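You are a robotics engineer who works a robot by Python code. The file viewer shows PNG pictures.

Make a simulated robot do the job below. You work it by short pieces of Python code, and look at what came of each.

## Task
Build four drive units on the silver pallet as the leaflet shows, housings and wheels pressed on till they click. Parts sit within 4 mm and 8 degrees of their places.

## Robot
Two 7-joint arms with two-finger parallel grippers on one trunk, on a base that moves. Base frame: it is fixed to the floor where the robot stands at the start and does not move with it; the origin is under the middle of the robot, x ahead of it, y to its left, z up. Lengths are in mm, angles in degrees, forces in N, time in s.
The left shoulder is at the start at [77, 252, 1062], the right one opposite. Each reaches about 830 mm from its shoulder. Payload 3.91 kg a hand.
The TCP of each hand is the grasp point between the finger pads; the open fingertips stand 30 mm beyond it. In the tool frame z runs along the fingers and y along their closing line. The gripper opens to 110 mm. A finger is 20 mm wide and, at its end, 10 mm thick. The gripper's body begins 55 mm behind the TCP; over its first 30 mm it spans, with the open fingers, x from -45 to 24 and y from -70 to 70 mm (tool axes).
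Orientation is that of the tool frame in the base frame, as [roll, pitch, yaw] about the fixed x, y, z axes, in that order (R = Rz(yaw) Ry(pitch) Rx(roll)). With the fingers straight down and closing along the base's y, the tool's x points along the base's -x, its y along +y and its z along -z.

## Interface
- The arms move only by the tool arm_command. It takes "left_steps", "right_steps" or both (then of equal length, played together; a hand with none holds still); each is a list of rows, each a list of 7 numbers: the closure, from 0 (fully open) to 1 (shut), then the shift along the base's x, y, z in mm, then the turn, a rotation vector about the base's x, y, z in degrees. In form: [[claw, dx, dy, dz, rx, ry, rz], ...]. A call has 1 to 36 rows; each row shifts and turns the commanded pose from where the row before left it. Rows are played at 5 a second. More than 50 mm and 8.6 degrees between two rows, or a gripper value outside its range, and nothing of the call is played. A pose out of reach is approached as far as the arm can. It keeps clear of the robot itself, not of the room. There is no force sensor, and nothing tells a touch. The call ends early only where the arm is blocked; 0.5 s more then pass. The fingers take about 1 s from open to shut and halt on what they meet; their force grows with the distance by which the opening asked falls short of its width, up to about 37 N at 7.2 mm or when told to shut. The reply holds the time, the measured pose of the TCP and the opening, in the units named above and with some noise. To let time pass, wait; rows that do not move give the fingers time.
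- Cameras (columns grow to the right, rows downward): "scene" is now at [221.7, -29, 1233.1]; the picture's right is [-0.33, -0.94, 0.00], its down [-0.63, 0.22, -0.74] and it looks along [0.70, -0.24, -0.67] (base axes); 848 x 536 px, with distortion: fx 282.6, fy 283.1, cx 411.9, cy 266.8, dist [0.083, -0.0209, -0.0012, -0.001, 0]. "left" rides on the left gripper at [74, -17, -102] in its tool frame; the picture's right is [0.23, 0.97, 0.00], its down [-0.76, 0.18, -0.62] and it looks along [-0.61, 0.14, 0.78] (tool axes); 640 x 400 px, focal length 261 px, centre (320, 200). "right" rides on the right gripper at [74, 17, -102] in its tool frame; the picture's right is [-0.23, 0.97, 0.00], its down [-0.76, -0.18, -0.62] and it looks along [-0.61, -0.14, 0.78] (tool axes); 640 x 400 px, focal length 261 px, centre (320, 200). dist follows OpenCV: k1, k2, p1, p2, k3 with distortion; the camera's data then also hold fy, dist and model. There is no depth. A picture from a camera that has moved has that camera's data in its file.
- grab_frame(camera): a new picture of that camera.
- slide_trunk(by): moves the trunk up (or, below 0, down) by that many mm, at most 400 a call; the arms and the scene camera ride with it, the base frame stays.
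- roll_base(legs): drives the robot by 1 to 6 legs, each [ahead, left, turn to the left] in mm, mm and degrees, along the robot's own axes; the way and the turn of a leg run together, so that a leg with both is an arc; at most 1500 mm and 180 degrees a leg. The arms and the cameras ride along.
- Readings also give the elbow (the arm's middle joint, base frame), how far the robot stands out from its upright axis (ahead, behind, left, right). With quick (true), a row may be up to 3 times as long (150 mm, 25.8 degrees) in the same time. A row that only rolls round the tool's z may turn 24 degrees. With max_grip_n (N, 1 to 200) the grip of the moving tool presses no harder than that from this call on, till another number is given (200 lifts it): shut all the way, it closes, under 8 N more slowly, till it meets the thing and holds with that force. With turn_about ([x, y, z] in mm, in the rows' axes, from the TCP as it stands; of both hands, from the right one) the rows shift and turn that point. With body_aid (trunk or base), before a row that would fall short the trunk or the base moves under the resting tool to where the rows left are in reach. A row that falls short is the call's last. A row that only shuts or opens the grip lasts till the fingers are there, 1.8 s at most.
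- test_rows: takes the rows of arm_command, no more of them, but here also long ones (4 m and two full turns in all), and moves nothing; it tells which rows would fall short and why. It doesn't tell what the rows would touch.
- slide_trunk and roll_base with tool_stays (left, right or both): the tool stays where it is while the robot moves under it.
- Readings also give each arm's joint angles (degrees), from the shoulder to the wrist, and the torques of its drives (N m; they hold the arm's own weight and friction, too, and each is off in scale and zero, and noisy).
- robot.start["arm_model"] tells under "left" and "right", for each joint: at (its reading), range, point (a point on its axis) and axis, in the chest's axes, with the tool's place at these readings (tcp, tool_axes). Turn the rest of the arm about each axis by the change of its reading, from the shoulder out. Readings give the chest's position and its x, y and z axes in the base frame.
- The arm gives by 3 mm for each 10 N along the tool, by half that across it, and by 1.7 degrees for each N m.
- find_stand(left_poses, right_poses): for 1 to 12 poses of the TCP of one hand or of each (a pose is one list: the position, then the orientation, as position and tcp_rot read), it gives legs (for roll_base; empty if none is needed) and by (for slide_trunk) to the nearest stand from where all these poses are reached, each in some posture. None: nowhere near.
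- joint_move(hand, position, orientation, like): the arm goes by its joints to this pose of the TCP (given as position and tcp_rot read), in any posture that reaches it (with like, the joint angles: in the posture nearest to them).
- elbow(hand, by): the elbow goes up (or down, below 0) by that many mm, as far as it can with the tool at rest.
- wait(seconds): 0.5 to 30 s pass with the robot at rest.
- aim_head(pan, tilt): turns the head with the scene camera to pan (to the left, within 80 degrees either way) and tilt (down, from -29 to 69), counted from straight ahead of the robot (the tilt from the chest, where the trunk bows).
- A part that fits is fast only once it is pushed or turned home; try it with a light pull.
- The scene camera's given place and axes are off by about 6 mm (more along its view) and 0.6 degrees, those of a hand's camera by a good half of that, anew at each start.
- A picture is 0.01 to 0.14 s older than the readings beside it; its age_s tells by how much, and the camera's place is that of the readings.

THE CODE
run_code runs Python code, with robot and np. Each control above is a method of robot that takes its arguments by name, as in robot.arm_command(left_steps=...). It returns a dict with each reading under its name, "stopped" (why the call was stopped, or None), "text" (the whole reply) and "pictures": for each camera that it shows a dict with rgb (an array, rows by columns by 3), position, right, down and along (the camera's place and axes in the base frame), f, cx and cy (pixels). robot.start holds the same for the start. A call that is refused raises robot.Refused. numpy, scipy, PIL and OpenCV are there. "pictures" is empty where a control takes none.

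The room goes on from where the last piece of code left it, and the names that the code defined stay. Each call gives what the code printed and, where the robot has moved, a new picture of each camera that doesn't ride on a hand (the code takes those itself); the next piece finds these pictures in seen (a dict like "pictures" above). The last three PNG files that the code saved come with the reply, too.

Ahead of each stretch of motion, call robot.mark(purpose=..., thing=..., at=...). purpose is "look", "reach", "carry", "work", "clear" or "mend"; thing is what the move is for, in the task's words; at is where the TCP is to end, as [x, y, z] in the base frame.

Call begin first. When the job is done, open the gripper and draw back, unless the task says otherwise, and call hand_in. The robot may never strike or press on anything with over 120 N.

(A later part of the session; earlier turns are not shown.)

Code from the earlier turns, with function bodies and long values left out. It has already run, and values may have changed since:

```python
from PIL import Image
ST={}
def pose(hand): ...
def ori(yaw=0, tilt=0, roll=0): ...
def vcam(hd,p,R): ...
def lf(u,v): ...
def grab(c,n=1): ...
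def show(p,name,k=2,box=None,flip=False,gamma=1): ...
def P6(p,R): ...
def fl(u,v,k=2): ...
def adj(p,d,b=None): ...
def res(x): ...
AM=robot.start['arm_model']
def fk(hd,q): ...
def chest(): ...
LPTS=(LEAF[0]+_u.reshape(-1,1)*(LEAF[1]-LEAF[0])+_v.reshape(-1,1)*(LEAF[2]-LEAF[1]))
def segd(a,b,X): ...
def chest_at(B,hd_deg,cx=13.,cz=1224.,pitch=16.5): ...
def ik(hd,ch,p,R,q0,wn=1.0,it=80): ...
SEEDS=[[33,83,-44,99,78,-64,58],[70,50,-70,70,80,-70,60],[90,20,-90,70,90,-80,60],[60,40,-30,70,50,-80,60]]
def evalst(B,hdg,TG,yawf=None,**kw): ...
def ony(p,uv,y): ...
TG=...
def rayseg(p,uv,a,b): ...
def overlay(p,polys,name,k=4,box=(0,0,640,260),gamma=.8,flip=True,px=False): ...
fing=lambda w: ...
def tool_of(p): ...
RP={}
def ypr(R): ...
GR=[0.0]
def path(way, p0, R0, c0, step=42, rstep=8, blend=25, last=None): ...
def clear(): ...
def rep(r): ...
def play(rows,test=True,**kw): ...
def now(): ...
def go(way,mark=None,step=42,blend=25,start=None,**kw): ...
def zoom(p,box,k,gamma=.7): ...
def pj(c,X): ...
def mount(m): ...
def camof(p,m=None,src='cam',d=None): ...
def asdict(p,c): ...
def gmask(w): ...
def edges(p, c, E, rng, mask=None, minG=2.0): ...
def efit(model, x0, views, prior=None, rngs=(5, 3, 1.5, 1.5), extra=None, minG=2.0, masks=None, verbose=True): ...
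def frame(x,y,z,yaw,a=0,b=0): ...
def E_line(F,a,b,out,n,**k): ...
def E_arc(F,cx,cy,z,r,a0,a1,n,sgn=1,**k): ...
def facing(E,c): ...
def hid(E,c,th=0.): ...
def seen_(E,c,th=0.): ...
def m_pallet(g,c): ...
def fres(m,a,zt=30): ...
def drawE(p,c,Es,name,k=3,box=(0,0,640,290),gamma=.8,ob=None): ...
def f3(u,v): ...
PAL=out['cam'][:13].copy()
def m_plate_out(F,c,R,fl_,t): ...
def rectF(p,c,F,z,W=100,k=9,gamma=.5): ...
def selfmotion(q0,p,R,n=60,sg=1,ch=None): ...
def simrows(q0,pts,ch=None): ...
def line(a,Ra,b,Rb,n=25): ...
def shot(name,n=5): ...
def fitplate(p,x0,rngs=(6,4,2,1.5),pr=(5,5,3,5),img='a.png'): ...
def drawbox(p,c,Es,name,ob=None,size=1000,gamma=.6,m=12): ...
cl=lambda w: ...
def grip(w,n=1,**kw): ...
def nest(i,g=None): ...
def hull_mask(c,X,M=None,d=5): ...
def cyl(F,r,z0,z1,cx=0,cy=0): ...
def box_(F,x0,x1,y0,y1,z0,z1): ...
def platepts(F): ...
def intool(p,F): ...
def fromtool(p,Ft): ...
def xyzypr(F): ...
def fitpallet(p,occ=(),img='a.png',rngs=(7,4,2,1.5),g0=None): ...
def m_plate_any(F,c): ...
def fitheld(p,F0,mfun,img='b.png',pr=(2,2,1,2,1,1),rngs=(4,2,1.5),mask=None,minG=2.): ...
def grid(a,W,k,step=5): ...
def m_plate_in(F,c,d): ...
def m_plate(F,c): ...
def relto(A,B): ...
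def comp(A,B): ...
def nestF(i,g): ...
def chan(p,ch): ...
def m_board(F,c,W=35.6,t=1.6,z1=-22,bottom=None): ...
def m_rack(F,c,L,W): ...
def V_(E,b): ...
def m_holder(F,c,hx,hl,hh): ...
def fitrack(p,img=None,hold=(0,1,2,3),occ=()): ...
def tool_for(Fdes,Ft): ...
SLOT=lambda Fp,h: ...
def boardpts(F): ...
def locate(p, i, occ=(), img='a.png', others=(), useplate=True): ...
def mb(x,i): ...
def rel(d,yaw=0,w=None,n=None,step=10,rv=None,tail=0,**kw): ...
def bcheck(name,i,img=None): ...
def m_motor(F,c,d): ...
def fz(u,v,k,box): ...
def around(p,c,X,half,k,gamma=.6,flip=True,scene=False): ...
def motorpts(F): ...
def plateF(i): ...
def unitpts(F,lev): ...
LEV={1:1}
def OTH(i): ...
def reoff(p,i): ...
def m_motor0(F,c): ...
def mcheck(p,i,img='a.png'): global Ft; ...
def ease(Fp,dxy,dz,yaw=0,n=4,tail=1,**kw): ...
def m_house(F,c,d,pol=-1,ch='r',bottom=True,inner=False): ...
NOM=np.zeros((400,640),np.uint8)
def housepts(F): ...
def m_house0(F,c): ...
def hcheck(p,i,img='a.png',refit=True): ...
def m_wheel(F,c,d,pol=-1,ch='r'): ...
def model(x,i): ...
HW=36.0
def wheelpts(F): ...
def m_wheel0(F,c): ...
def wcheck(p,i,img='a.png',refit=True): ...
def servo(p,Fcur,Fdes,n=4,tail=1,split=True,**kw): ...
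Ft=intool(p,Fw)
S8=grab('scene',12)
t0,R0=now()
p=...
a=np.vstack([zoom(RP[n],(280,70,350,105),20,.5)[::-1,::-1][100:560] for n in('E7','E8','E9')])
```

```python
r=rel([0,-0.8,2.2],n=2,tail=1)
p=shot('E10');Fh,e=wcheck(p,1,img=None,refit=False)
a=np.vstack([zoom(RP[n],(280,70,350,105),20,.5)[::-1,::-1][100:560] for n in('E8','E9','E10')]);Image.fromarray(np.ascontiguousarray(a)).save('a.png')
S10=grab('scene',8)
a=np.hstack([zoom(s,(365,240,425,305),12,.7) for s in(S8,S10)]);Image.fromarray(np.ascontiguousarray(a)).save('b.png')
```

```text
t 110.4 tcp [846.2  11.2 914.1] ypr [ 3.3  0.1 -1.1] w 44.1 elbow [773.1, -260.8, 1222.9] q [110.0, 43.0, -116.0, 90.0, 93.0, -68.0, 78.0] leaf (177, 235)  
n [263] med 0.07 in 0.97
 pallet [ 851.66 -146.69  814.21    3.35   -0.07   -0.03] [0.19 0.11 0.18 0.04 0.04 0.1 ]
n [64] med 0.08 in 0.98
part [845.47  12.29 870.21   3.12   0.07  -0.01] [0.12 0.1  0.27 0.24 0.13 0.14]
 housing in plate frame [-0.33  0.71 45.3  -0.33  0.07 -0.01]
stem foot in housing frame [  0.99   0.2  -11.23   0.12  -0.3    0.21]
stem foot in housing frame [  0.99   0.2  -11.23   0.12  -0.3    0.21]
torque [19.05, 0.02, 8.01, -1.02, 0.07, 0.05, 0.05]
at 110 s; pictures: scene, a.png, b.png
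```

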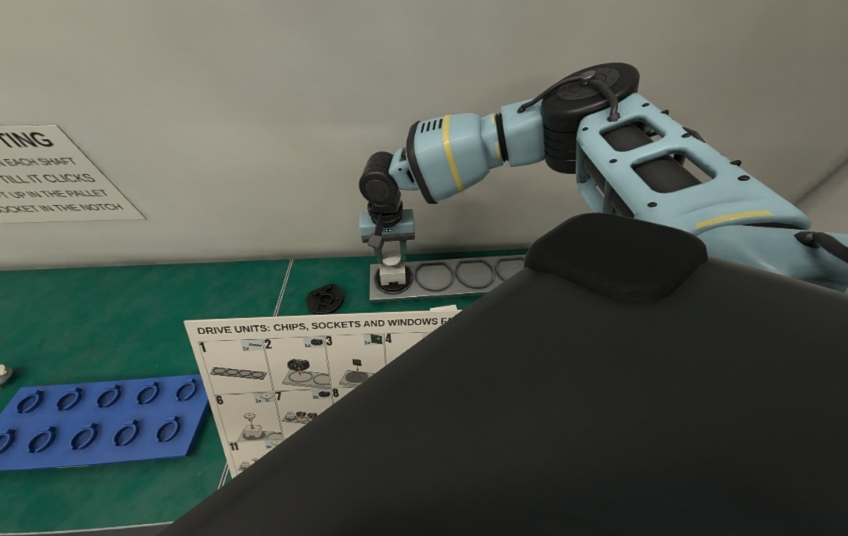

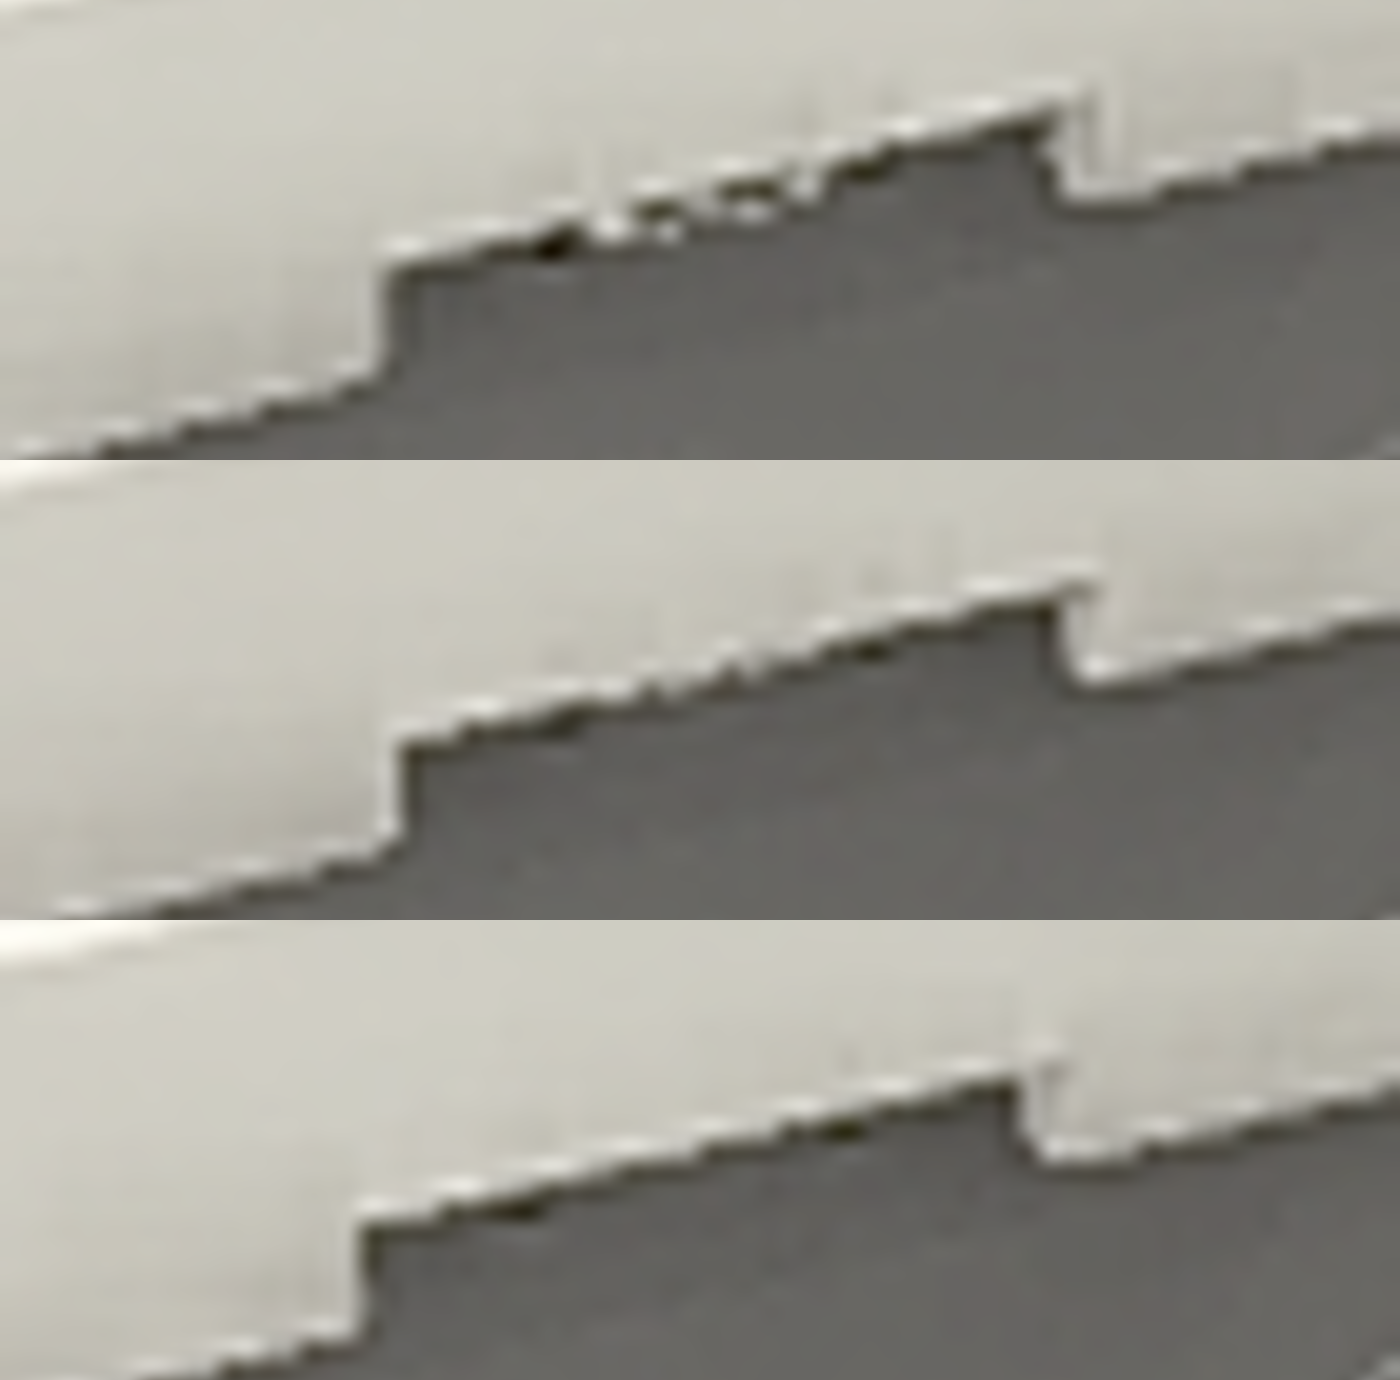

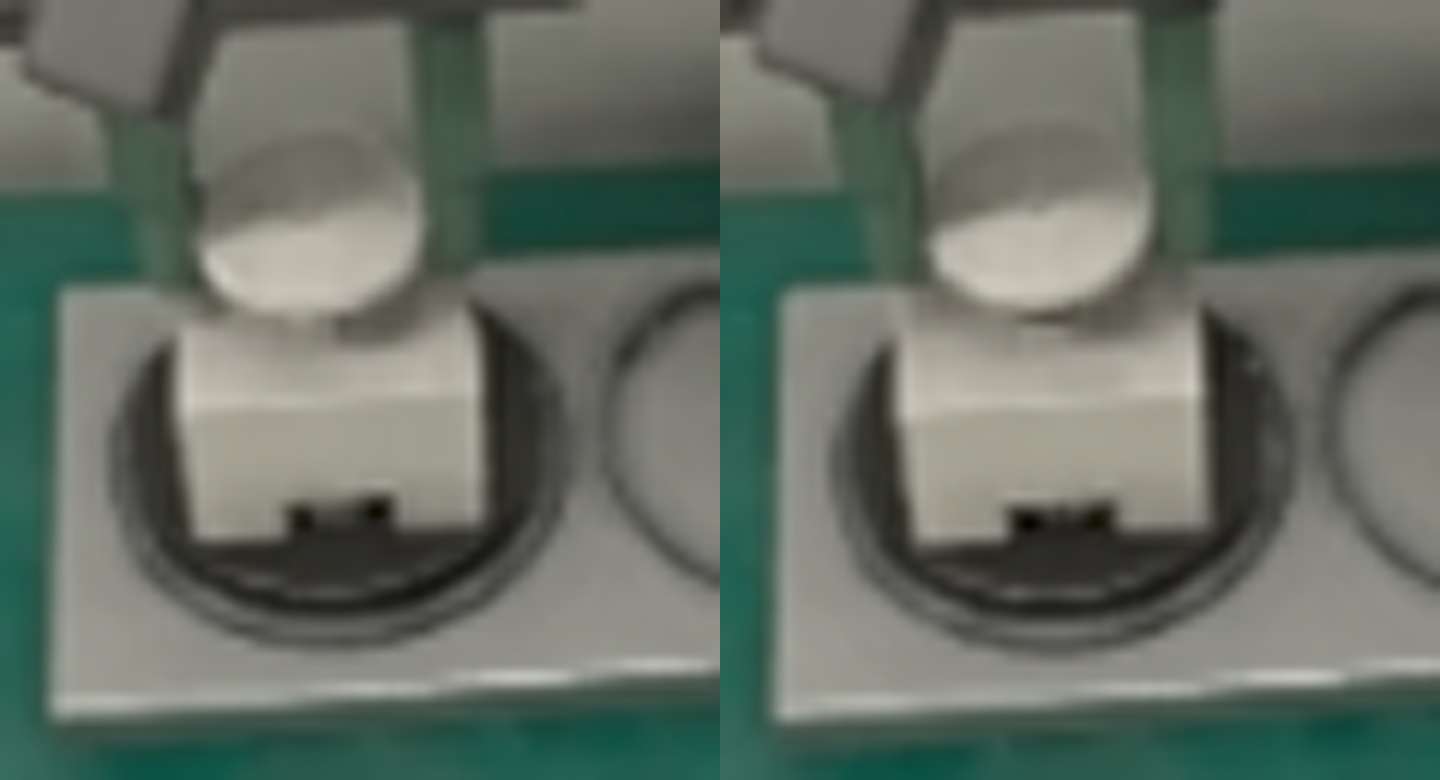

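```python
t0,R0=now()
robot.mark(purpose='work',thing='wheel of unit 1 (set back after the check)',at=[float(t0[0]),float(t0[1]),float(t0[2]-4)])
r=rel([-0.6,0,-4.3],n=3,tail=1)
p=shot('E11');Fh,e=wcheck(p,1,img=None,refit=False)
a=np.vstack([zoom(RP[n],(280,70,350,105),20,.5)[::-1,::-1][100:560] for n in('E8','E11')]);Image.fromarray(np.ascontiguousarray(a)).save('a.png')
m=AM['right'];P=np.array(m['point']);print(P,m['tcp'],m['range'])
print(TG)
```

```text
t 111.3 tcp [846.4  10.6 912.3] ypr [ 3.3  0.1 -1.2] w 44.1 elbow [773.0, -261.5, 1220.5] q [109.0, 43.0, -116.0, 89.0, 93.0, -68.0, 78.0] leaf (177, 234)  
n [262] med 0.08 in 0.98
 pallet [ 852.61 -145.73  814.04    3.4     0.03    0.03] [0.18 0.11 0.17 0.04 0.04 0.09]
n [62] med 0.10 in 1.00
part [846.23  12.66 869.81   3.74  -0.04  -0.01] [0.12 0.1  0.27 0.23 0.13 0.14]
 housing in plate frame [-0.42  0.12 45.07  0.24 -0.04 -0.01]
stem foot in housing frame [  1.3   -0.02 -14.2   -0.44  -0.25   0.07]
stem foot in housing frame [  1.3   -0.02 -14.2   -0.44  -0.25   0.07]
torque [17.49, -0.78, 7.33, -0.89, 0.01, 0.23, 0.13]
[[  20.  -182.     0. ]
 [  20.  -252.     0. ]
 [ -28.7 -336.4   21.5]
 [-127.9 -535.1   98. ]
 [ -63.4 -509.   173.5]
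 [  79.1 -408.8  288.9]
 [ 108.4 -408.7  242.3]] [180.5, -408.7, 128.2] [[-66.0, 170.0], [-23.0, 147.0], [-147.0, 147.0], [2.0, 144.0], [-164.0, 164.0], [-115.0, 115.0], [-172.0, 172.0]]
{'n1': [850, 12, 835], 'n1up': [850, 12, 960], 'n4': [867, -308, 835], 'b4': [796, 186, 830, 0], 'm4': [688, 181, 845, 90], 'H4': [690, 44, 850, 90], 'H3': [712, -108, 850], 'c1': [662, -206, 850], 'c4': [670, -372, 850], 'b3': [881, -534, 830, -50], 'w': [700, -540, 860], 'm2': [627, -536, 840], 'b2': [520, -544, 830, -30]}
at 111 s; pictures: scene, a.png
```

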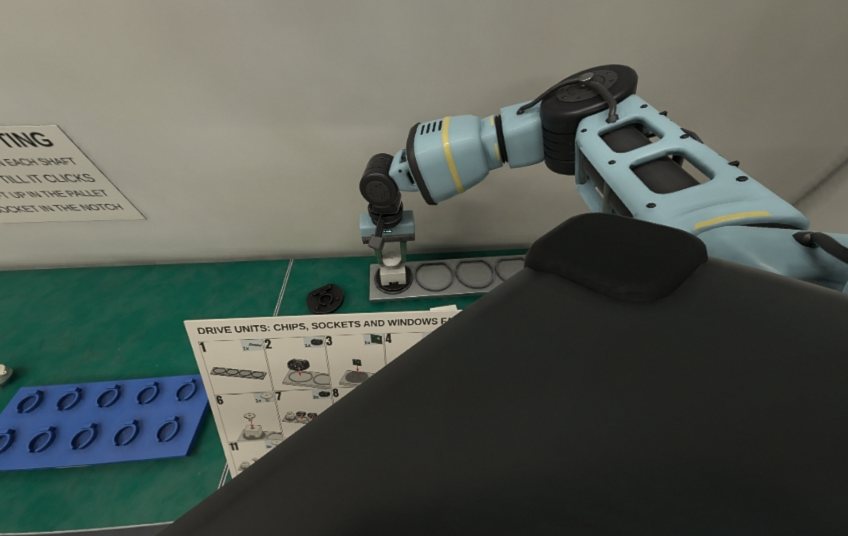

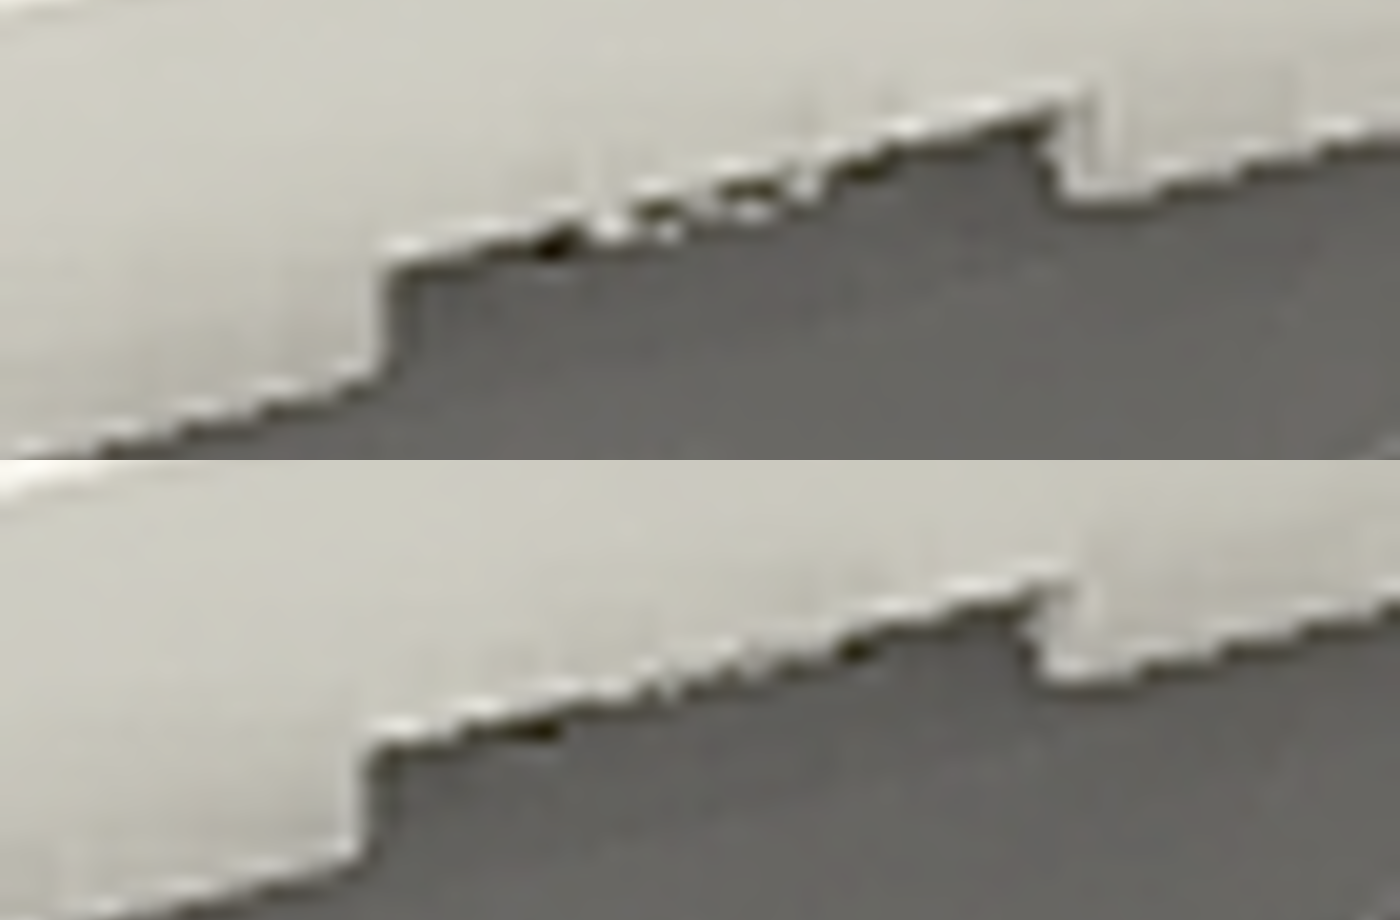

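```python
S11=grab('scene',8)
a=np.hstack([zoom(s,(380,262,408,295),20,.7) for s in(S8,S10,S11)]);Image.fromarray(np.ascontiguousarray(a)).save('b.png')
for s in(S8,S10,S11):print(s['rgb'][280:288,387:399,1])
```

```text
[[122 123 118 114 114 117 122 122 117 121 121 115]
 [117 110  98  89  92  90  87  74  55  43  55 103]
 [111  80  36  28  51  52  46  35  17   4  31  90]
 [108  82  23   8  28  30  32  27  17  14  30  74]
 [ 87  66  24  16  19  19  20  19  19  18  19  33]
 [ 30  25  19  21  21  21  21  21  21  20  19  20]
 [ 19  20  21  22  22  22  22  22  22  21  20  21]
 [ 26  24  23  22  23  23  23  24  24  25  26  26]]
[[124 127 126 122 124 125 122 120 117 123 124 118]
 [119 121 123 119 117 114 103 101  92  83  80 100]
 [115  91  46  38  43  52  41  51  39  23  34  84]
 [115  94  28   1   7  22  20  21  12   6  25  78]
 [108  90  30  13  15  16  16  16  16  17  18  36]
 [ 37  32  18  19  20  20  20  19  21  20  20  20]
 [ 18  20  21  21  22  21  20  20  22  22  21  21]
 [ 25  23  23  22  23  22  22  22  23  22  23  26]]
[[125 126 129 125 125 123 121 118 118 119 124 122]
 [119 119 123 122 117 122 115 109  99  85  79  95]
 [116 103  55  40  43  71  58  56  45  25  29  74]
 [115 106  36   0  14  41  30  30  27   9  21  71]
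 [108 104  43  13  14  19  17  16  17  16  17  33]
 [ 37  37  19  18  19  19  19  19  19  19  18  17]
 [ 18  19  20  20  21  21  20  20  20  20  20  20]
 [ 25  22  22  22  22  22  21  21  21  20  21  24]]
at 111 s; pictures: b.png
```

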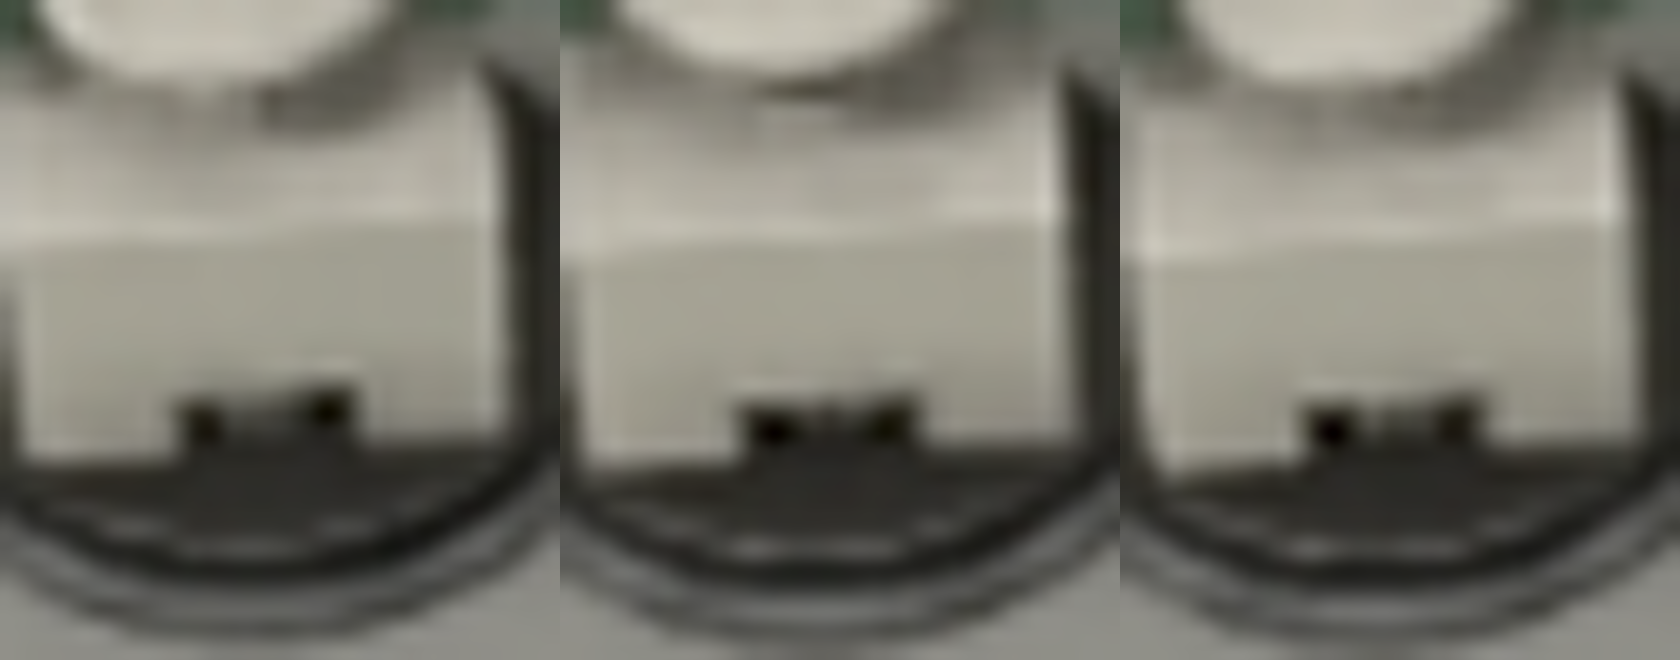

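```python
print(robot.start['chest position'],robot.start['chest axes']);print({k:v for k,v in ST.items() if 'right' not in k})
print(SEEDS)
T2={'n2':[851,-93,850,3],'n2up':[851,-93,945,3],'n3':[857,-198,850,3],'n4':[864,-304,850,3],'b1':[508,-354,834,149],'b1up':[508,-354,890,149],'b2':[520,-544,834,-25],'c1':[657,-207,853,2],'c1up':[657,-207,900,2],'c4':[660,-366,853,2],'m1':[476,-242,848,5],'m1up':[476,-242,895,5],'m2':[627,-536,848,-25],'H1':[565,-233,847,70],'H1up':[565,-233,900,70],'H3':[711,-107,847,9],'W2':[769,-537,856,0]}
for B,h in [((275,-40),0),((240,-60),10),((200,-75),20)]:
    evalst(B,h,T2)
```

```text
[59.8, 1.2, 1073.9] [[0.8457, 0.0, -0.5337], [0.0, 1.0, 0.0], [0.5337, 0.0, 0.8457]]
{'stopped': None, 'time_s': 111.3, 'left_position': [344.9, 405.1, 1249.3], 'left_tcp_rot': [-179.9, 14.8, -143.5], 'left_grip_width': 110.2, 'left_joint angles': [114.7, 69.3, -54.5, 125.9, -73.4, 115.0, -120.2], 'left_joint torques': [10.45, 0.41, 4.77, -3.67, -0.18, -0.36, 0.06], 'left_elbow': [73.4, 482.1, 1259.2], 'trunk travel left (down, up)': [-474.0, 41.0], 'robot x, y, heading': [263.6, -61.6, 36.0], 'stands out': [570.0, 280.0, 630.0, 537.0], 'chest position': [276.2, -55.7, 1225.2], 'chest axes': [[0.7749, 0.5666, -0.2801], [-0.5902, 0.8073, 0.0], [0.2261, 0.1653, 0.96]], 'head pan, tilt': [-38.0, 50.0], 'arm_model': {'left': {'at': [134.22, 6.46, -71.96, 92.27, -76.69, 108.46, -90.04], 'range': [[-66.0, 170.0], [-23.0, 147.0], [-147.0, 147.0], [2.0, 144.0], [-164.0, 164.0], [-115.0, 115.0], [-172.0, 172.0]], 'point': [[20.0, 182.0, 0.0], [20.0, 252.0, 0.0], [91.1, 263.2, 69.2], [252.8, 261.1, 239.5], [257.5, 170.1, 287.1], [222.6, -28.1, 343.2], [251.9, -28.1, 296.7]], 'axis': [[0.0, -1.0, 0.0], [-0.6974, 0.0, 0.7167], [-0.7121, -0.1125, -0.693], [0.6881, -0.3077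, -0.6572], [0.1675, 0.9485, -0.2689], [0.8455, 0.0021, 0.534], [-0.534, 0.0001, 0.8455]], 'slides': [False, False, False, False, False, False, False], 'tcp': [324.0, -28.1, 182.6], 'tool_axes': [[-0.8455, -0.0014, -0.534], [-0.0012, 1.0, -0.0008], [0.534, -0.0001, -0.8455]]}, 'right': {'at': [66.16, 122.25, -6.07, 128.28, 130.45, -95.9, 28.84], 'range': [[-66.0, 170.0], [-23.0, 147.0], [-147.0, 147.0], [2.0, 144.0], [-164.0, 164.0], [-115.0, 115.0], [-172.0, 172.0]], 'point': [[20.0, -182.0, 0.0], [20.0, -252.0, 0.0], [-28.7, -336.4, 21.5], [-127.9, -535.1, 98.0], [-63.4, -509.0, 173.5], [79.1, -408.8, 288.9], [108.4, -408.7, 242.3]], 'axis': [[0.0, -1.0, 0.0], [-0.4041, 0.0, -0.9147], [-0.4881, -0.8457, 0.2156], [-0.7265, 0.5306, 0.4365], [0.682, 0.4797, 0.552], [0.4079, -0.876, 0.2573], [0.5336, 0.0, -0.8457]], 'slides': [False, False, False, False, False, False, False], 'tcp': [180.5, -408.7, 128.2], 'tool_axes': [[-0.8457, 0.0001, -0.5336], [0.0, 1.0, 0.0001], [0.5336, 0.0, -0.8457]]}}, "left joints allow a turn about the tool's z of": [50.0, -290.0]}
[[33, 83, -44, 99, 78, -64, 58], [70, 50, -70, 70, 80, -70, 60], [90, 20, -90, 70, 90, -80, 60], [60, 40, -30, 70, 50, -80, 60]]
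stand (275, -40) 0 shoulder [ 307. -292. 1218.]
  n2 [ 87.   5. -88.  50.  75. -78.  43.] err 0 marg 28 elbow [ 623. -289. 1110.] leaf 115
  n2up [ 92.   8. -79.  60.  73. -91.  47.] err 0 marg 24 elbow [ 632. -310. 1141.] leaf 147
  n3 [ 85.  19. -82.  59.  72. -80.  38.] err 0 marg 35 elbow [ 610. -372. 1102.] leaf 177
  n4 [ 87.  30. -86.  60.  78. -77.  28.] err 0 marg 38 elbow [ 594. -431. 1117.] leaf 239
  b1 [ 67.  77. -95. 138.  50. -70. -80.] err 0 marg 6 elbow [ 387. -609. 1149.] leaf 195
  b1up [ 75.  81. -93. 144.  58. -75. -81.] err 6 marg 0 elbow [ 375. -616. 1174.] leaf 205
  b2 [ 63.  97. -89. 118.  72. -51.  53.] err 0 marg 26 elbow [ 301. -626. 1225.] leaf 349
  c1 [ 70.  41. -78. 114.  60. -90.  68.] err 0 marg 25 elbow [ 528. -487. 1061.] leaf 77
  c1up [ 79.  42. -81. 118.  67. -91.  72.] err 0 marg 24 elbow [ 545. -494. 1099.] leaf 78
  c4 [ 70.  64. -78. 114.  67. -77.  49.] err 0 marg 30 elbow [ 450. -578. 1122.] leaf 211
  m1 [ 44.  54. -74. 144.  41. -96.  78.] err 5 marg 0 elbow [ 417. -545. 1029.] leaf 114
  m1up [ 57.  56. -79. 144.  50. -98.  85.] err 47 marg 0 elbow [ 450. -551. 1063.] leaf 111
  m2 [ 72.  83. -84. 104.  78. -63.  49.] err 0 marg 40 elbow [ 366. -619. 1181.] leaf 349
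  H1 [ 62.  50. -79. 131.  53. -90.   8.] err 0 marg 13 elbow [ 478. -529. 1056.] leaf 67
  H1up [ 73.  52. -82. 136.  62. -92.  13.] err 0 marg 8 elbow [ 501. -535. 1095.] leaf 76
  H3 [ 86.  22. -95.  94.  70. -79.  66.] err 0 marg 36 elbow [ 606. -389. 1105.] leaf 88
  W2 [ 81.  61. -82.  73.  83. -72.  12.] err 0 marg 43 elbow [ 477. -569. 1142.] leaf 340
stand (240, -60) 10 shoulder [ 315. -303. 1218.]
  n2 [ 87.  14. -86.  52.  76. -78.  46.] err 0 marg 37 elbow [ 632. -298. 1112.] leaf 125
  n2up [ 98.  18. -89.  61.  84. -84.  50.] err 0 marg 31 elbow [ 645. -321. 1169.] leaf 169
  n3 [ 84.  28. -80.  62.  73. -80.  40.] err 0 marg 35 elbow [ 619. -383. 1104.] leaf 186
  n4 [ 73.  37. -60.  63.  63. -86.  27.] err 0 marg 29 elbow [ 587. -436. 1077.] leaf 239
  b1 [ 64.  82. -94. 140.  48. -66. -72.] err 0 marg 4 elbow [ 424. -614. 1166.] leaf 195
  b1up [ 71.  88. -92. 144.  57. -72. -75.] err 20 marg 0 elbow [ 406. -623. 1193.] leaf 207
  b2 [  3. 110. -50. 120.  72. -26.  69.] err 0 marg 24 elbow [ 411. -611. 1305.] leaf 346
  c1 [ 65.  48. -71. 115.  60. -89.  71.] err 0 marg 26 elbow [ 542. -493. 1062.] leaf 77
  c1up [ 74.  50. -75. 119.  67. -91.  74.] err 0 marg 24 elbow [ 557. -499. 1097.] leaf 78
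  c4 [ 65.  72. -74. 116.  68. -74.  53.] err 0 marg 28 elbow [ 469. -589. 1139.] leaf 211
  m1 [ 39.  58. -68. 144.  41. -95.  83.] err 10 marg 0 elbow [ 448. -549. 1036.] leaf 112
  m1up [ 51.  60. -72. 144.  50. -97.  90.] err 52 marg 0 elbow [ 477. -553. 1066.] leaf 107
  m2 [ 27.  93. -46. 107.  82. -55.  53.] err 0 marg 37 elbow [ 394. -627. 1219.] leaf 346
  H1 [ 56.  56. -72. 132.  53. -89.  12.] err 0 marg 12 elbow [ 499. -534. 1062.] leaf 67
  H1up [ 67.  58. -75. 137.  62. -91.  16.] err 0 marg 7 elbow [ 519. -538. 1096.] leaf 76
  H3 [ 86.  30. -93.  95.  71. -78.  68.] err 0 marg 37 elbow [ 618. -392. 1109.] leaf 92
  W2 [ 68.  71. -69.  77.  82. -72.  15.] err 0 marg 43 elbow [ 480. -584. 1143.] leaf 341
stand (200, -75) 20 shoulder [ 316. -301. 1218.]
  n2 [ 87.  24. -85.  52.  77. -77.  46.] err 0 marg 38 elbow [ 634. -299. 1115.] leaf 127
  n2up [ 88.  27. -70.  62.  70. -92.  49.] err 0 marg 23 elbow [ 639. -317. 1132.] leaf 151
  n3 [ 85.  39. -84.  62.  79. -76.  41.] err 0 marg 39 elbow [ 625. -385. 1121.] leaf 190
  n4 [ 79.  49. -74.  64.  76. -77.  31.] err 0 marg 38 elbow [ 600. -445. 1115.] leaf 248
  b1 [ 20.  89. -54. 140.  47. -61. -67.] err 0 marg 4 elbow [ 449. -606. 1191.] leaf 195
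  b1up [ 68.  96. -92. 144.  57. -66. -71.] err 21 marg 0 elbow [ 426. -616. 1221.] leaf 207
  b2 [ 36. 110. -83. 120.  72. -27.  68.] err 0 marg 24 elbow [ 403. -613. 1301.] leaf 344
  c1 [ 58.  55. -62. 115.  61. -88.  71.] err 0 marg 27 elbow [ 545. -493. 1069.] leaf 77
  c1up [ 66.  58. -65. 119.  67. -90.  74.] err 0 marg 25 elbow [ 558. -499. 1099.] leaf 78
  c4 [ 26.  76. -33. 116.  67. -76.  52.] err 0 marg 28 elbow [ 463. -587. 1130.] leaf 211
  m1 [ 30.  63. -57. 144.  42. -91.  87.] err 11 marg 0 elbow [ 467. -550. 1054.] leaf 111
  m1up [ 39.  67. -59. 144.  51. -94.  92.] err 54 marg 0 elbow [ 488. -553. 1082.] leaf 106
  m2 [ 22. 103. -55. 107.  91. -40.  54.] err 0 marg 37 elbow [ 440. -606. 1273.] leaf 344
  H1 [ 47.  63. -63. 132.  54. -86.  14.] err 0 marg 12 elbow [ 509. -534. 1076.] leaf 67
  H1up [ 56.  66. -64. 138.  62. -90.  17.] err 0 marg 6 elbow [ 522. -538. 1105.] leaf 76
  H3 [ 84.  40. -91.  95.  71. -77.  69.] err 0 marg 38 elbow [ 621. -392. 1115.] leaf 93
  W2 [ 42.  78. -43.  77.  83. -71.  15.] err 0 marg 44 elbow [ 481. -583. 1147.] leaf 340
at 111 s; pictures: none, as the robot has not moved
```

```python
ch0=chest()
for q4 in(2,10,20,30,40,50,120,130,135,140,144):
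    t,Rr,P,A=fk('right',[60,50,-70,q4,70,-70,50]);print(q4,round(np.linalg.norm(P[5]-P[1])),end='; ')
print()
T3={'n2':[851,-93,846],'n2b':[868,-92,880],'n3':[857,-198,846],'b1':[508,-354,834],'b1up':[508,-354,880],'m1':[476,-242,848],'m1up':[476,-242,885],'H1up':[565,-233,900],'W2':[769,-537,856]}
for sh in[(300,-330,1218),(280,-330,1218),(270,-300,1218),(260,-300,1218),(270,-280,1218),(290,-380,1218),(285,-310,1218),(280,-310,1255),(260,-300,1180)]:
    print(sh,{k:round(np.linalg.norm(np.array(v)+[0,0,190]-sh)) for k,v in T3.items()})
```

```text
2 641; 10 643; 20 641; 30 634; 40 622; 50 605; 120 373; 130 326; 135 301; 140 276; 144 256; 
(300, -330, 1218) {'n2': 627, 'n2b': 633, 'n3': 601, 'b1': 285, 'b1up': 256, 'm1': 267, 'm1up': 243, 'H1up': 310, 'W2': 541}
(280, -330, 1218) {'n2': 644, 'n2b': 651, 'n3': 619, 'b1': 300, 'b1up': 273, 'm1': 280, 'm1up': 258, 'H1up': 327, 'W2': 558}
(270, -300, 1218) {'n2': 643, 'n2b': 650, 'n3': 623, 'b1': 312, 'b1up': 285, 'm1': 280, 'm1up': 257, 'H1up': 328, 'W2': 579}
(260, -300, 1218) {'n2': 652, 'n2b': 659, 'n3': 632, 'b1': 319, 'b1up': 294, 'm1': 287, 'm1up': 265, 'H1up': 337, 'W2': 587}
(270, -280, 1218) {'n2': 637, 'n2b': 644, 'n3': 620, 'b1': 316, 'b1up': 290, 'm1': 276, 'm1up': 254, 'H1up': 325, 'W2': 587}
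(290, -380, 1218) {'n2': 656, 'n2b': 663, 'n3': 623, 'b1': 293, 'b1up': 265, 'm1': 293, 'm1up': 272, 'H1up': 337, 'W2': 533}
(285, -310, 1218) {'n2': 633, 'n2b': 640, 'n3': 611, 'b1': 299, 'b1up': 271, 'm1': 271, 'm1up': 248, 'H1up': 317, 'W2': 562}
(280, -310, 1255) {'n2': 649, 'n2b': 654, 'n3': 627, 'b1': 328, 'b1up': 297, 'm1': 300, 'm1up': 275, 'H1up': 338, 'W2': 578}
(260, -300, 1180) {'n2': 643, 'n2b': 652, 'n3': 623, 'b1': 298, 'b1up': 277, 'm1': 265, 'm1up': 247, 'H1up': 325, 'W2': 577}
at 111 s; pictures: none, as the robot has not moved
```

```python
def simway(way,q0=None,ch=None,start=None,v=True):
    q=np.array(ST['right_joint angles'] if q0 is None else q0,float);a,Ra=start or pose('right');ch=ch or chest()
    for w in way:
        b=np.array(w[0],float);Rb=w[1] if len(w)>1 and w[1] is not None else Ra;lf=[];mm=[];ee=[]
        for pt in line(a,Ra,b,Rb,12):
            q,e,m,P=ik('right',ch,*pt,q,wn=0,it=8);lf.append((segd(P[1],P[3],LPTS),segd(P[3],P[5],LPTS)));mm.append(m);ee.append(e)
        if v:print(b,'q',q.round().astype(int),'err %.0f marg %.0f'%(max(ee),min(mm)),'elbow',P[3].round(),'leaf',np.min(lf,0).round())
        a,Ra=b,Rb
    return q
q=simway([([846,11,938],ori(3)),([815,110,935],ori(3)),([793,181,875],ori(2)),([793,181,834],ori(2)),([800,170,950],ori(2)),([851,-93,950],ori(-24)),([851,-93,850],ori(-24))])
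```

```text
[846.  11. 938.] q [ 112   45 -115   92   94  -70   78] err 0 marg 31 elbow [ 774. -270. 1233.] leaf [177. 234.]
[815. 110. 935.] q [ 109   29 -112   81   96  -70   83] err 0 marg 32 elbow [ 767. -178. 1225.] leaf [163. 225.]
[793. 181. 875.] q [ 101   14 -112   63   96  -67   83] err 0 marg 35 elbow [ 737. -100. 1180.] leaf [132. 179.]
[793. 181. 834.] q [  97   12 -113   58   95  -64   81] err 0 marg 34 elbow [ 728.  -91. 1155.] leaf [116. 160.]
[800. 170. 950.] q [ 109   19 -110   71   99  -73   84] err 0 marg 34 elbow [ 750. -122. 1225.] leaf [116. 160.]
[851. -93. 950.] q [ 117   62 -118  103   91  -71  100] err 0 marg 29 elbow [ 752. -368. 1240.] leaf [157. 216.]
[851. -93. 850.] q [ 106   57 -121   96   86  -59  101] err 0 marg 26 elbow [ 761. -340. 1202.] leaf [190. 224.]
at 111 s; pictures: none, as the robot has not moved
```

```python
t0,R0=now()
robot.mark(purpose='clear',thing='wheel of unit 1',at=[float(t0[0]),float(t0[1]),940.])
r=grip(58)
LEV[1]=4
r=go([([t0[0],t0[1],942],ori(3),cl(60)),([818,110,940],ori(3),cl(85)),([793,181,905],ori(2),cl(100)),([793,181,872],ori(2),cl(100))],mark=('reach','base plate for unit 2'),blend=14)
p=shot('F1');x=fitplate(p,[793,181,809.5,29],pr=(5,5,1.5,8));XB=x
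show(p,'b.png',2,flip=True,gamma=.7)
```

```text
t 111.9 tcp [845.   11.4 910.6] ypr [ 3.3 -0.4 -1.2] w 58.3 elbow [772.7, -260.0, 1220.9] q [109.0, 43.0, -116.0, 89.0, 93.0, -68.0, 78.0] leaf (176, 234)  
t 113.9 tcp [793.6 180.7 872.1] ypr [ 2.4  0.3 -0.4] w 100.0 elbow [739.2, -99.9, 1176.7] q [101.0, 14.0, -111.0, 63.0, 95.0, -68.0, 82.0] leaf (131, 178)  
n [93] med 0.13 in 0.96
plate [793.73 179.07 809.01  29.11] [0.09 0.08 0.18 0.47]
at 114 s; pictures: scene, a.png, b.png
```

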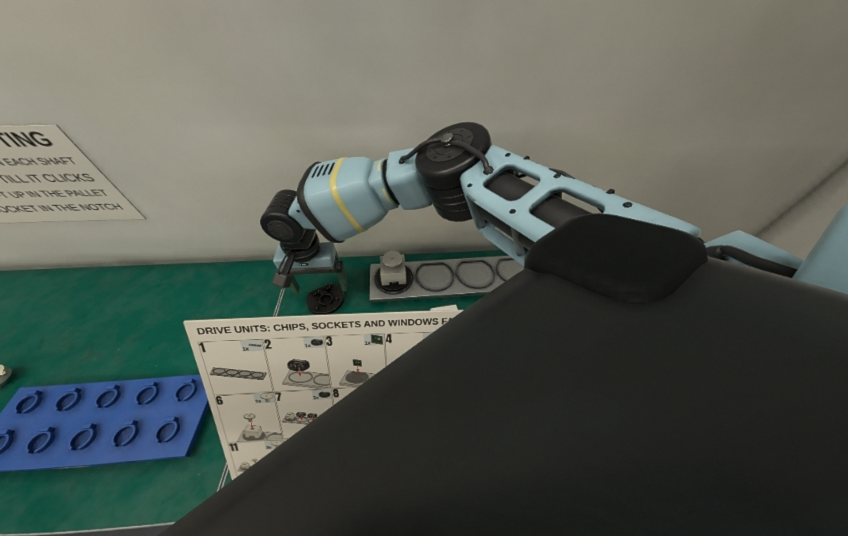

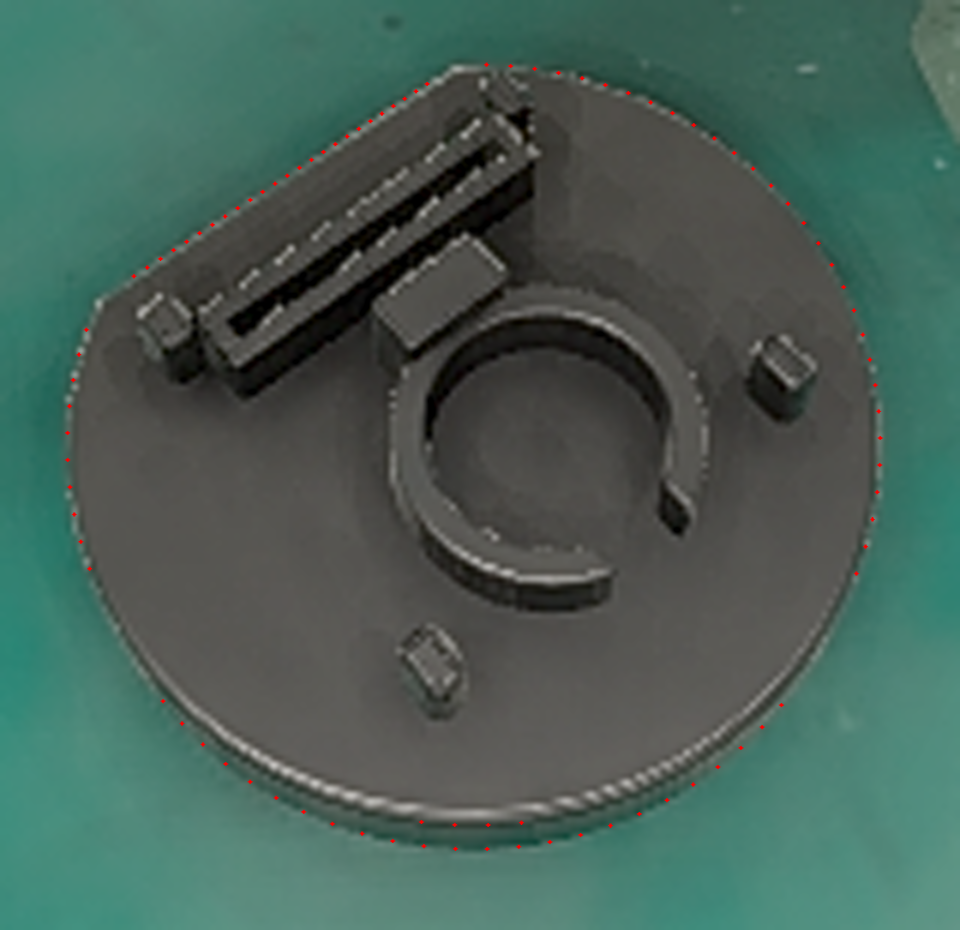

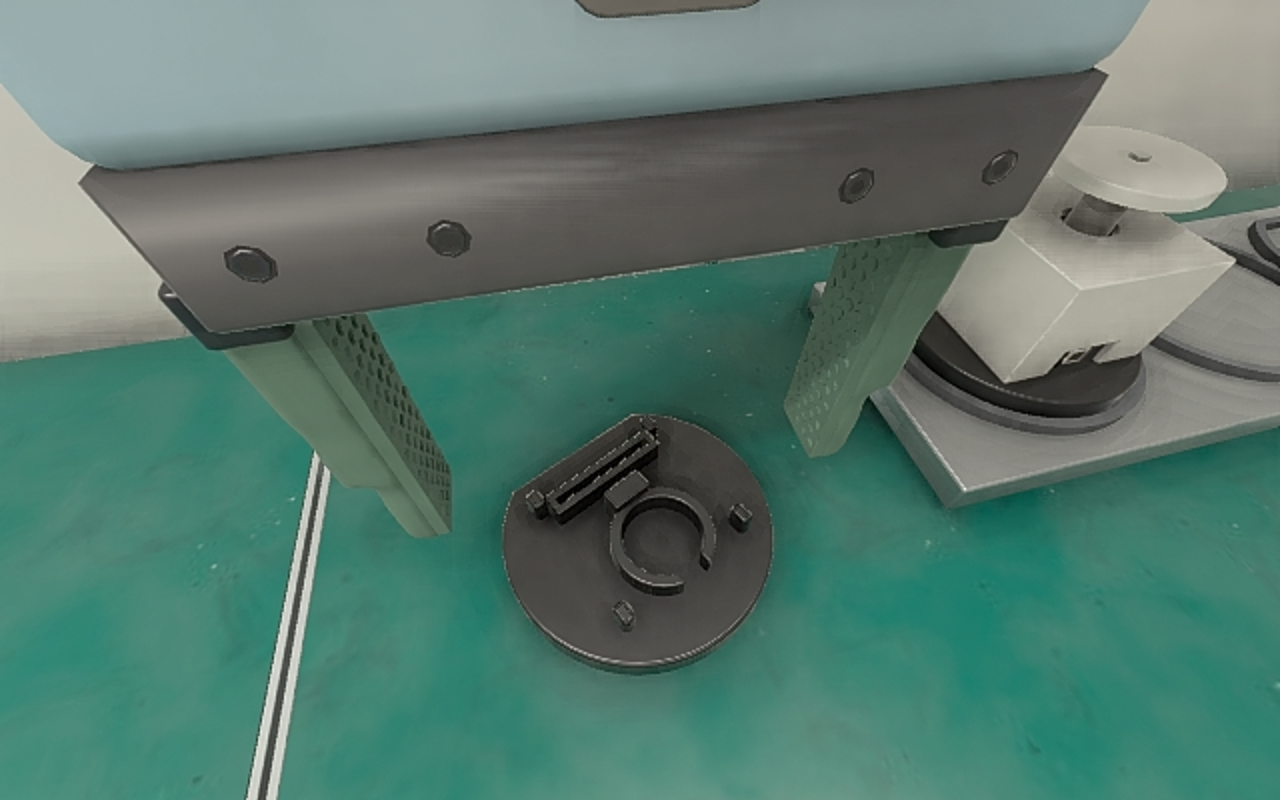

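```python
def down(p,pos,R,n=4,tail=1,w=None,mark=None,**kw):
    t,R0=tool_of(p);d=np.array(pos,float)-t;rv=(R*R0.inv()).as_rotvec(degrees=True);c=GR[0] if w is None else cl(w)
    if mark: robot.mark(purpose=mark[0],thing=mark[1],at=[float(v) for v in pos])
    m=max(2,int(np.ceil(np.linalg.norm(rv)/7.5)),int(np.ceil(np.linalg.norm(d[:2])/25)));n=max(n,m+2)
    a=np.r_[[.65,.35] if m==2 else np.ones(m)/m,np.zeros(n-m)];b=np.r_[np.ones(n)];b[0]=.6;b[-1]=.45;b/=b.sum()
    rows=[[c,d[0]*u,d[1]*u,d[2]*v,*(rv*u)] for u,v in zip(a,b)]+[[c,0,0,0,0,0,0]]*tail
    return play([[float(v) for v in r] for r in rows],**kw)
r=down(p,[XB[0],XB[1],XB[2]+24.7],ori(2.4),mark=('reach','base plate for unit 2'))
p=shot('F2');x=fitplate(p,XB,pr=(3,3,1.5,1),rngs=(4,2,1.5));print(xyzypr(intool(p,frame(*x))))
```

```text
t 115.1 tcp [792.3 177.6 832.8] ypr [ 2.1 -0.1  0.3] w 100.0 elbow [728.7, -94.3, 1154.7] q [98.0, 13.0, -113.0, 60.0, 95.0, -64.0, 81.0] leaf (117, 162)  
n [96] med 0.15 in 0.91
plate [794.26 179.72 809.32  29.27] [0.08 0.07 0.13 0.38]
[ -0.15   0.91  23.48 152.95  -0.11 179.74]
at 115 s; pictures: scene, a.png
```

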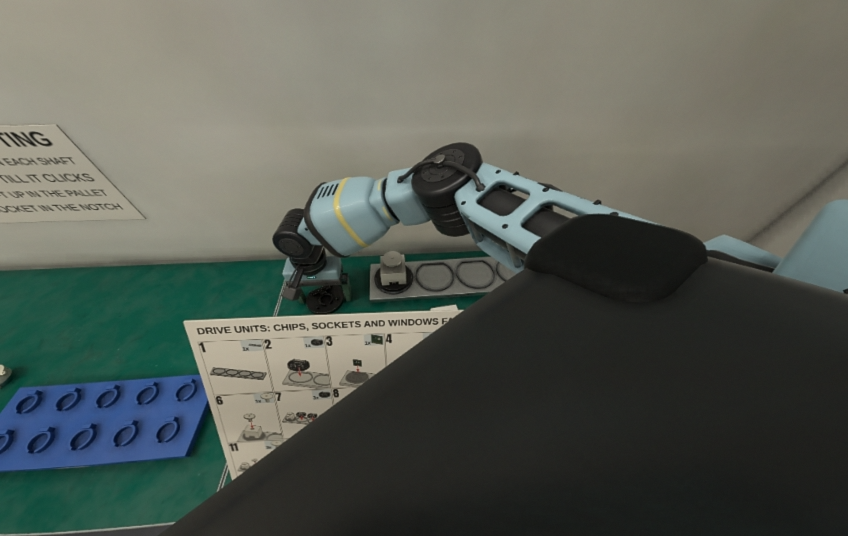

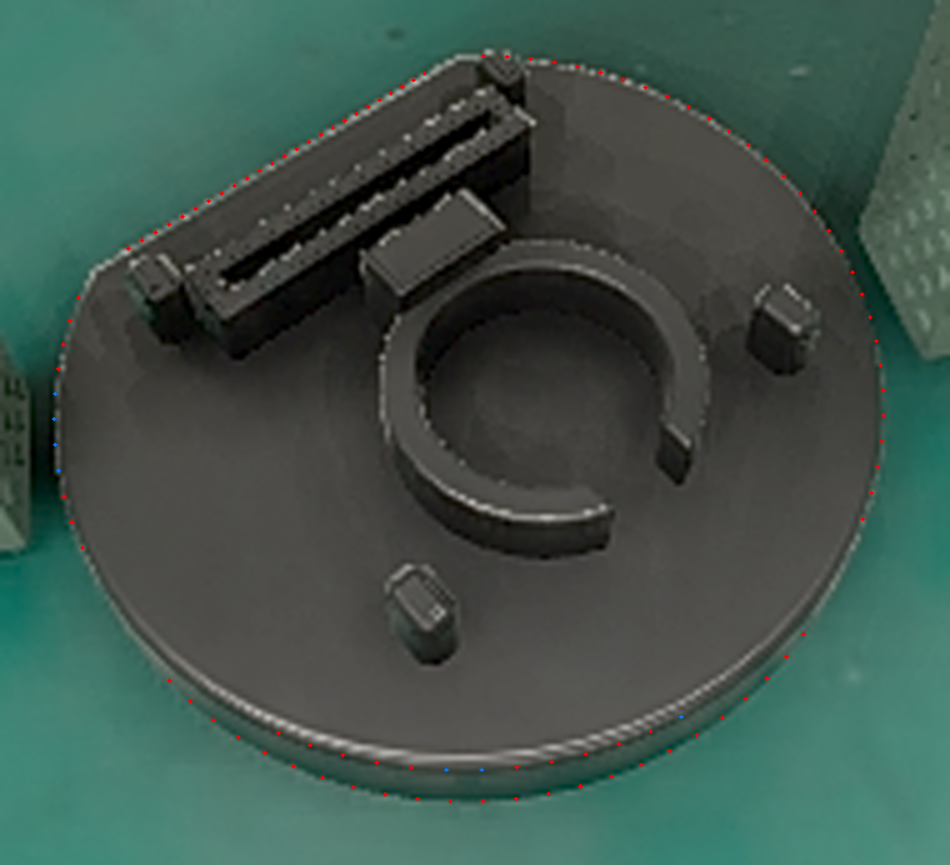

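```python
r=grip(78)
p=shot('F3');F=fitheld(p,frame(*x),m_plate,None,pr=(1.5,1.5,1,1,.7,.7),rngs=(3,2,1.5),minG=1.);Ft=intool(p,F);print(xyzypr(Ft))
N=nestF(2,PAL);t,R=tool_for(comp(N,frame(0.4,0,10.7+20,0)),Ft);print(t,ypr(R))
t0,R0=tool_of(p)
r=go([(t0+[0,0,45],R0),([806,135,938],ori(-4)),([838,10,950],ori(-15)),([t[0],t[1]+8,935],R),([t[0],t[1],t[2]+15],R)],mark=('carry','base plate for unit 2'),blend=22)
r=rel([0,0,-15],n=2,tail=1)
p=shot('F4');F=fitheld(p,fromtool(p,Ft),m_plate,'a.png',pr=(1,1,1,1,.7,.7),rngs=(3,2,1.5),minG=1.);print(xyzypr(intool(p,F)))
show(p,'b.png',2,flip=True,gamma=.7)
```

```text
t 115.7 tcp [792.7 177.  832.9] ypr [ 2.1 -0.1  0.3] w 88.5 elbow [728.7, -94.3, 1154.7] q [97.0, 13.0, -113.0, 60.0, 95.0, -64.0, 81.0] leaf (117, 162)  
n [133] med 0.23 in 0.86
part [795.04 178.36 809.28  28.83   1.02   0.26] [0.15 0.08 0.22 0.32 0.21 0.23]
[  -0.96   -0.34   23.99  153.3    -1.08 -179.96]
[850.31 -92.34 869.  ] [-23.28   0.99   0.45]
t 118.4 tcp [848.3 -90.5 884.1] ypr [-23.1   0.9   0.1] w 88.5 elbow [759.7, -350.9, 1214.6] q [111.0, 59.0, -121.0, 100.0, 86.0, -63.0, 102.0] leaf (195, 226)  
t 119.4 tcp [846.3 -91.3 869.6] ypr [-23.    1.    0.2] w 88.5 elbow [762.0, -347.1, 1211.6] q [109.0, 58.0, -122.0, 99.0, 85.0, -60.0, 102.0] leaf (195, 224)  
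n [133] med 0.20 in 0.86
part [849.45 -90.35 843.87   3.17   0.21  -0.35] [0.12 0.11 0.2  0.3  0.21 0.23]
[ -0.83  -0.41  23.72 153.6   -1.2  179.83]
at 119 s; pictures: scene, a.png, b.png
```

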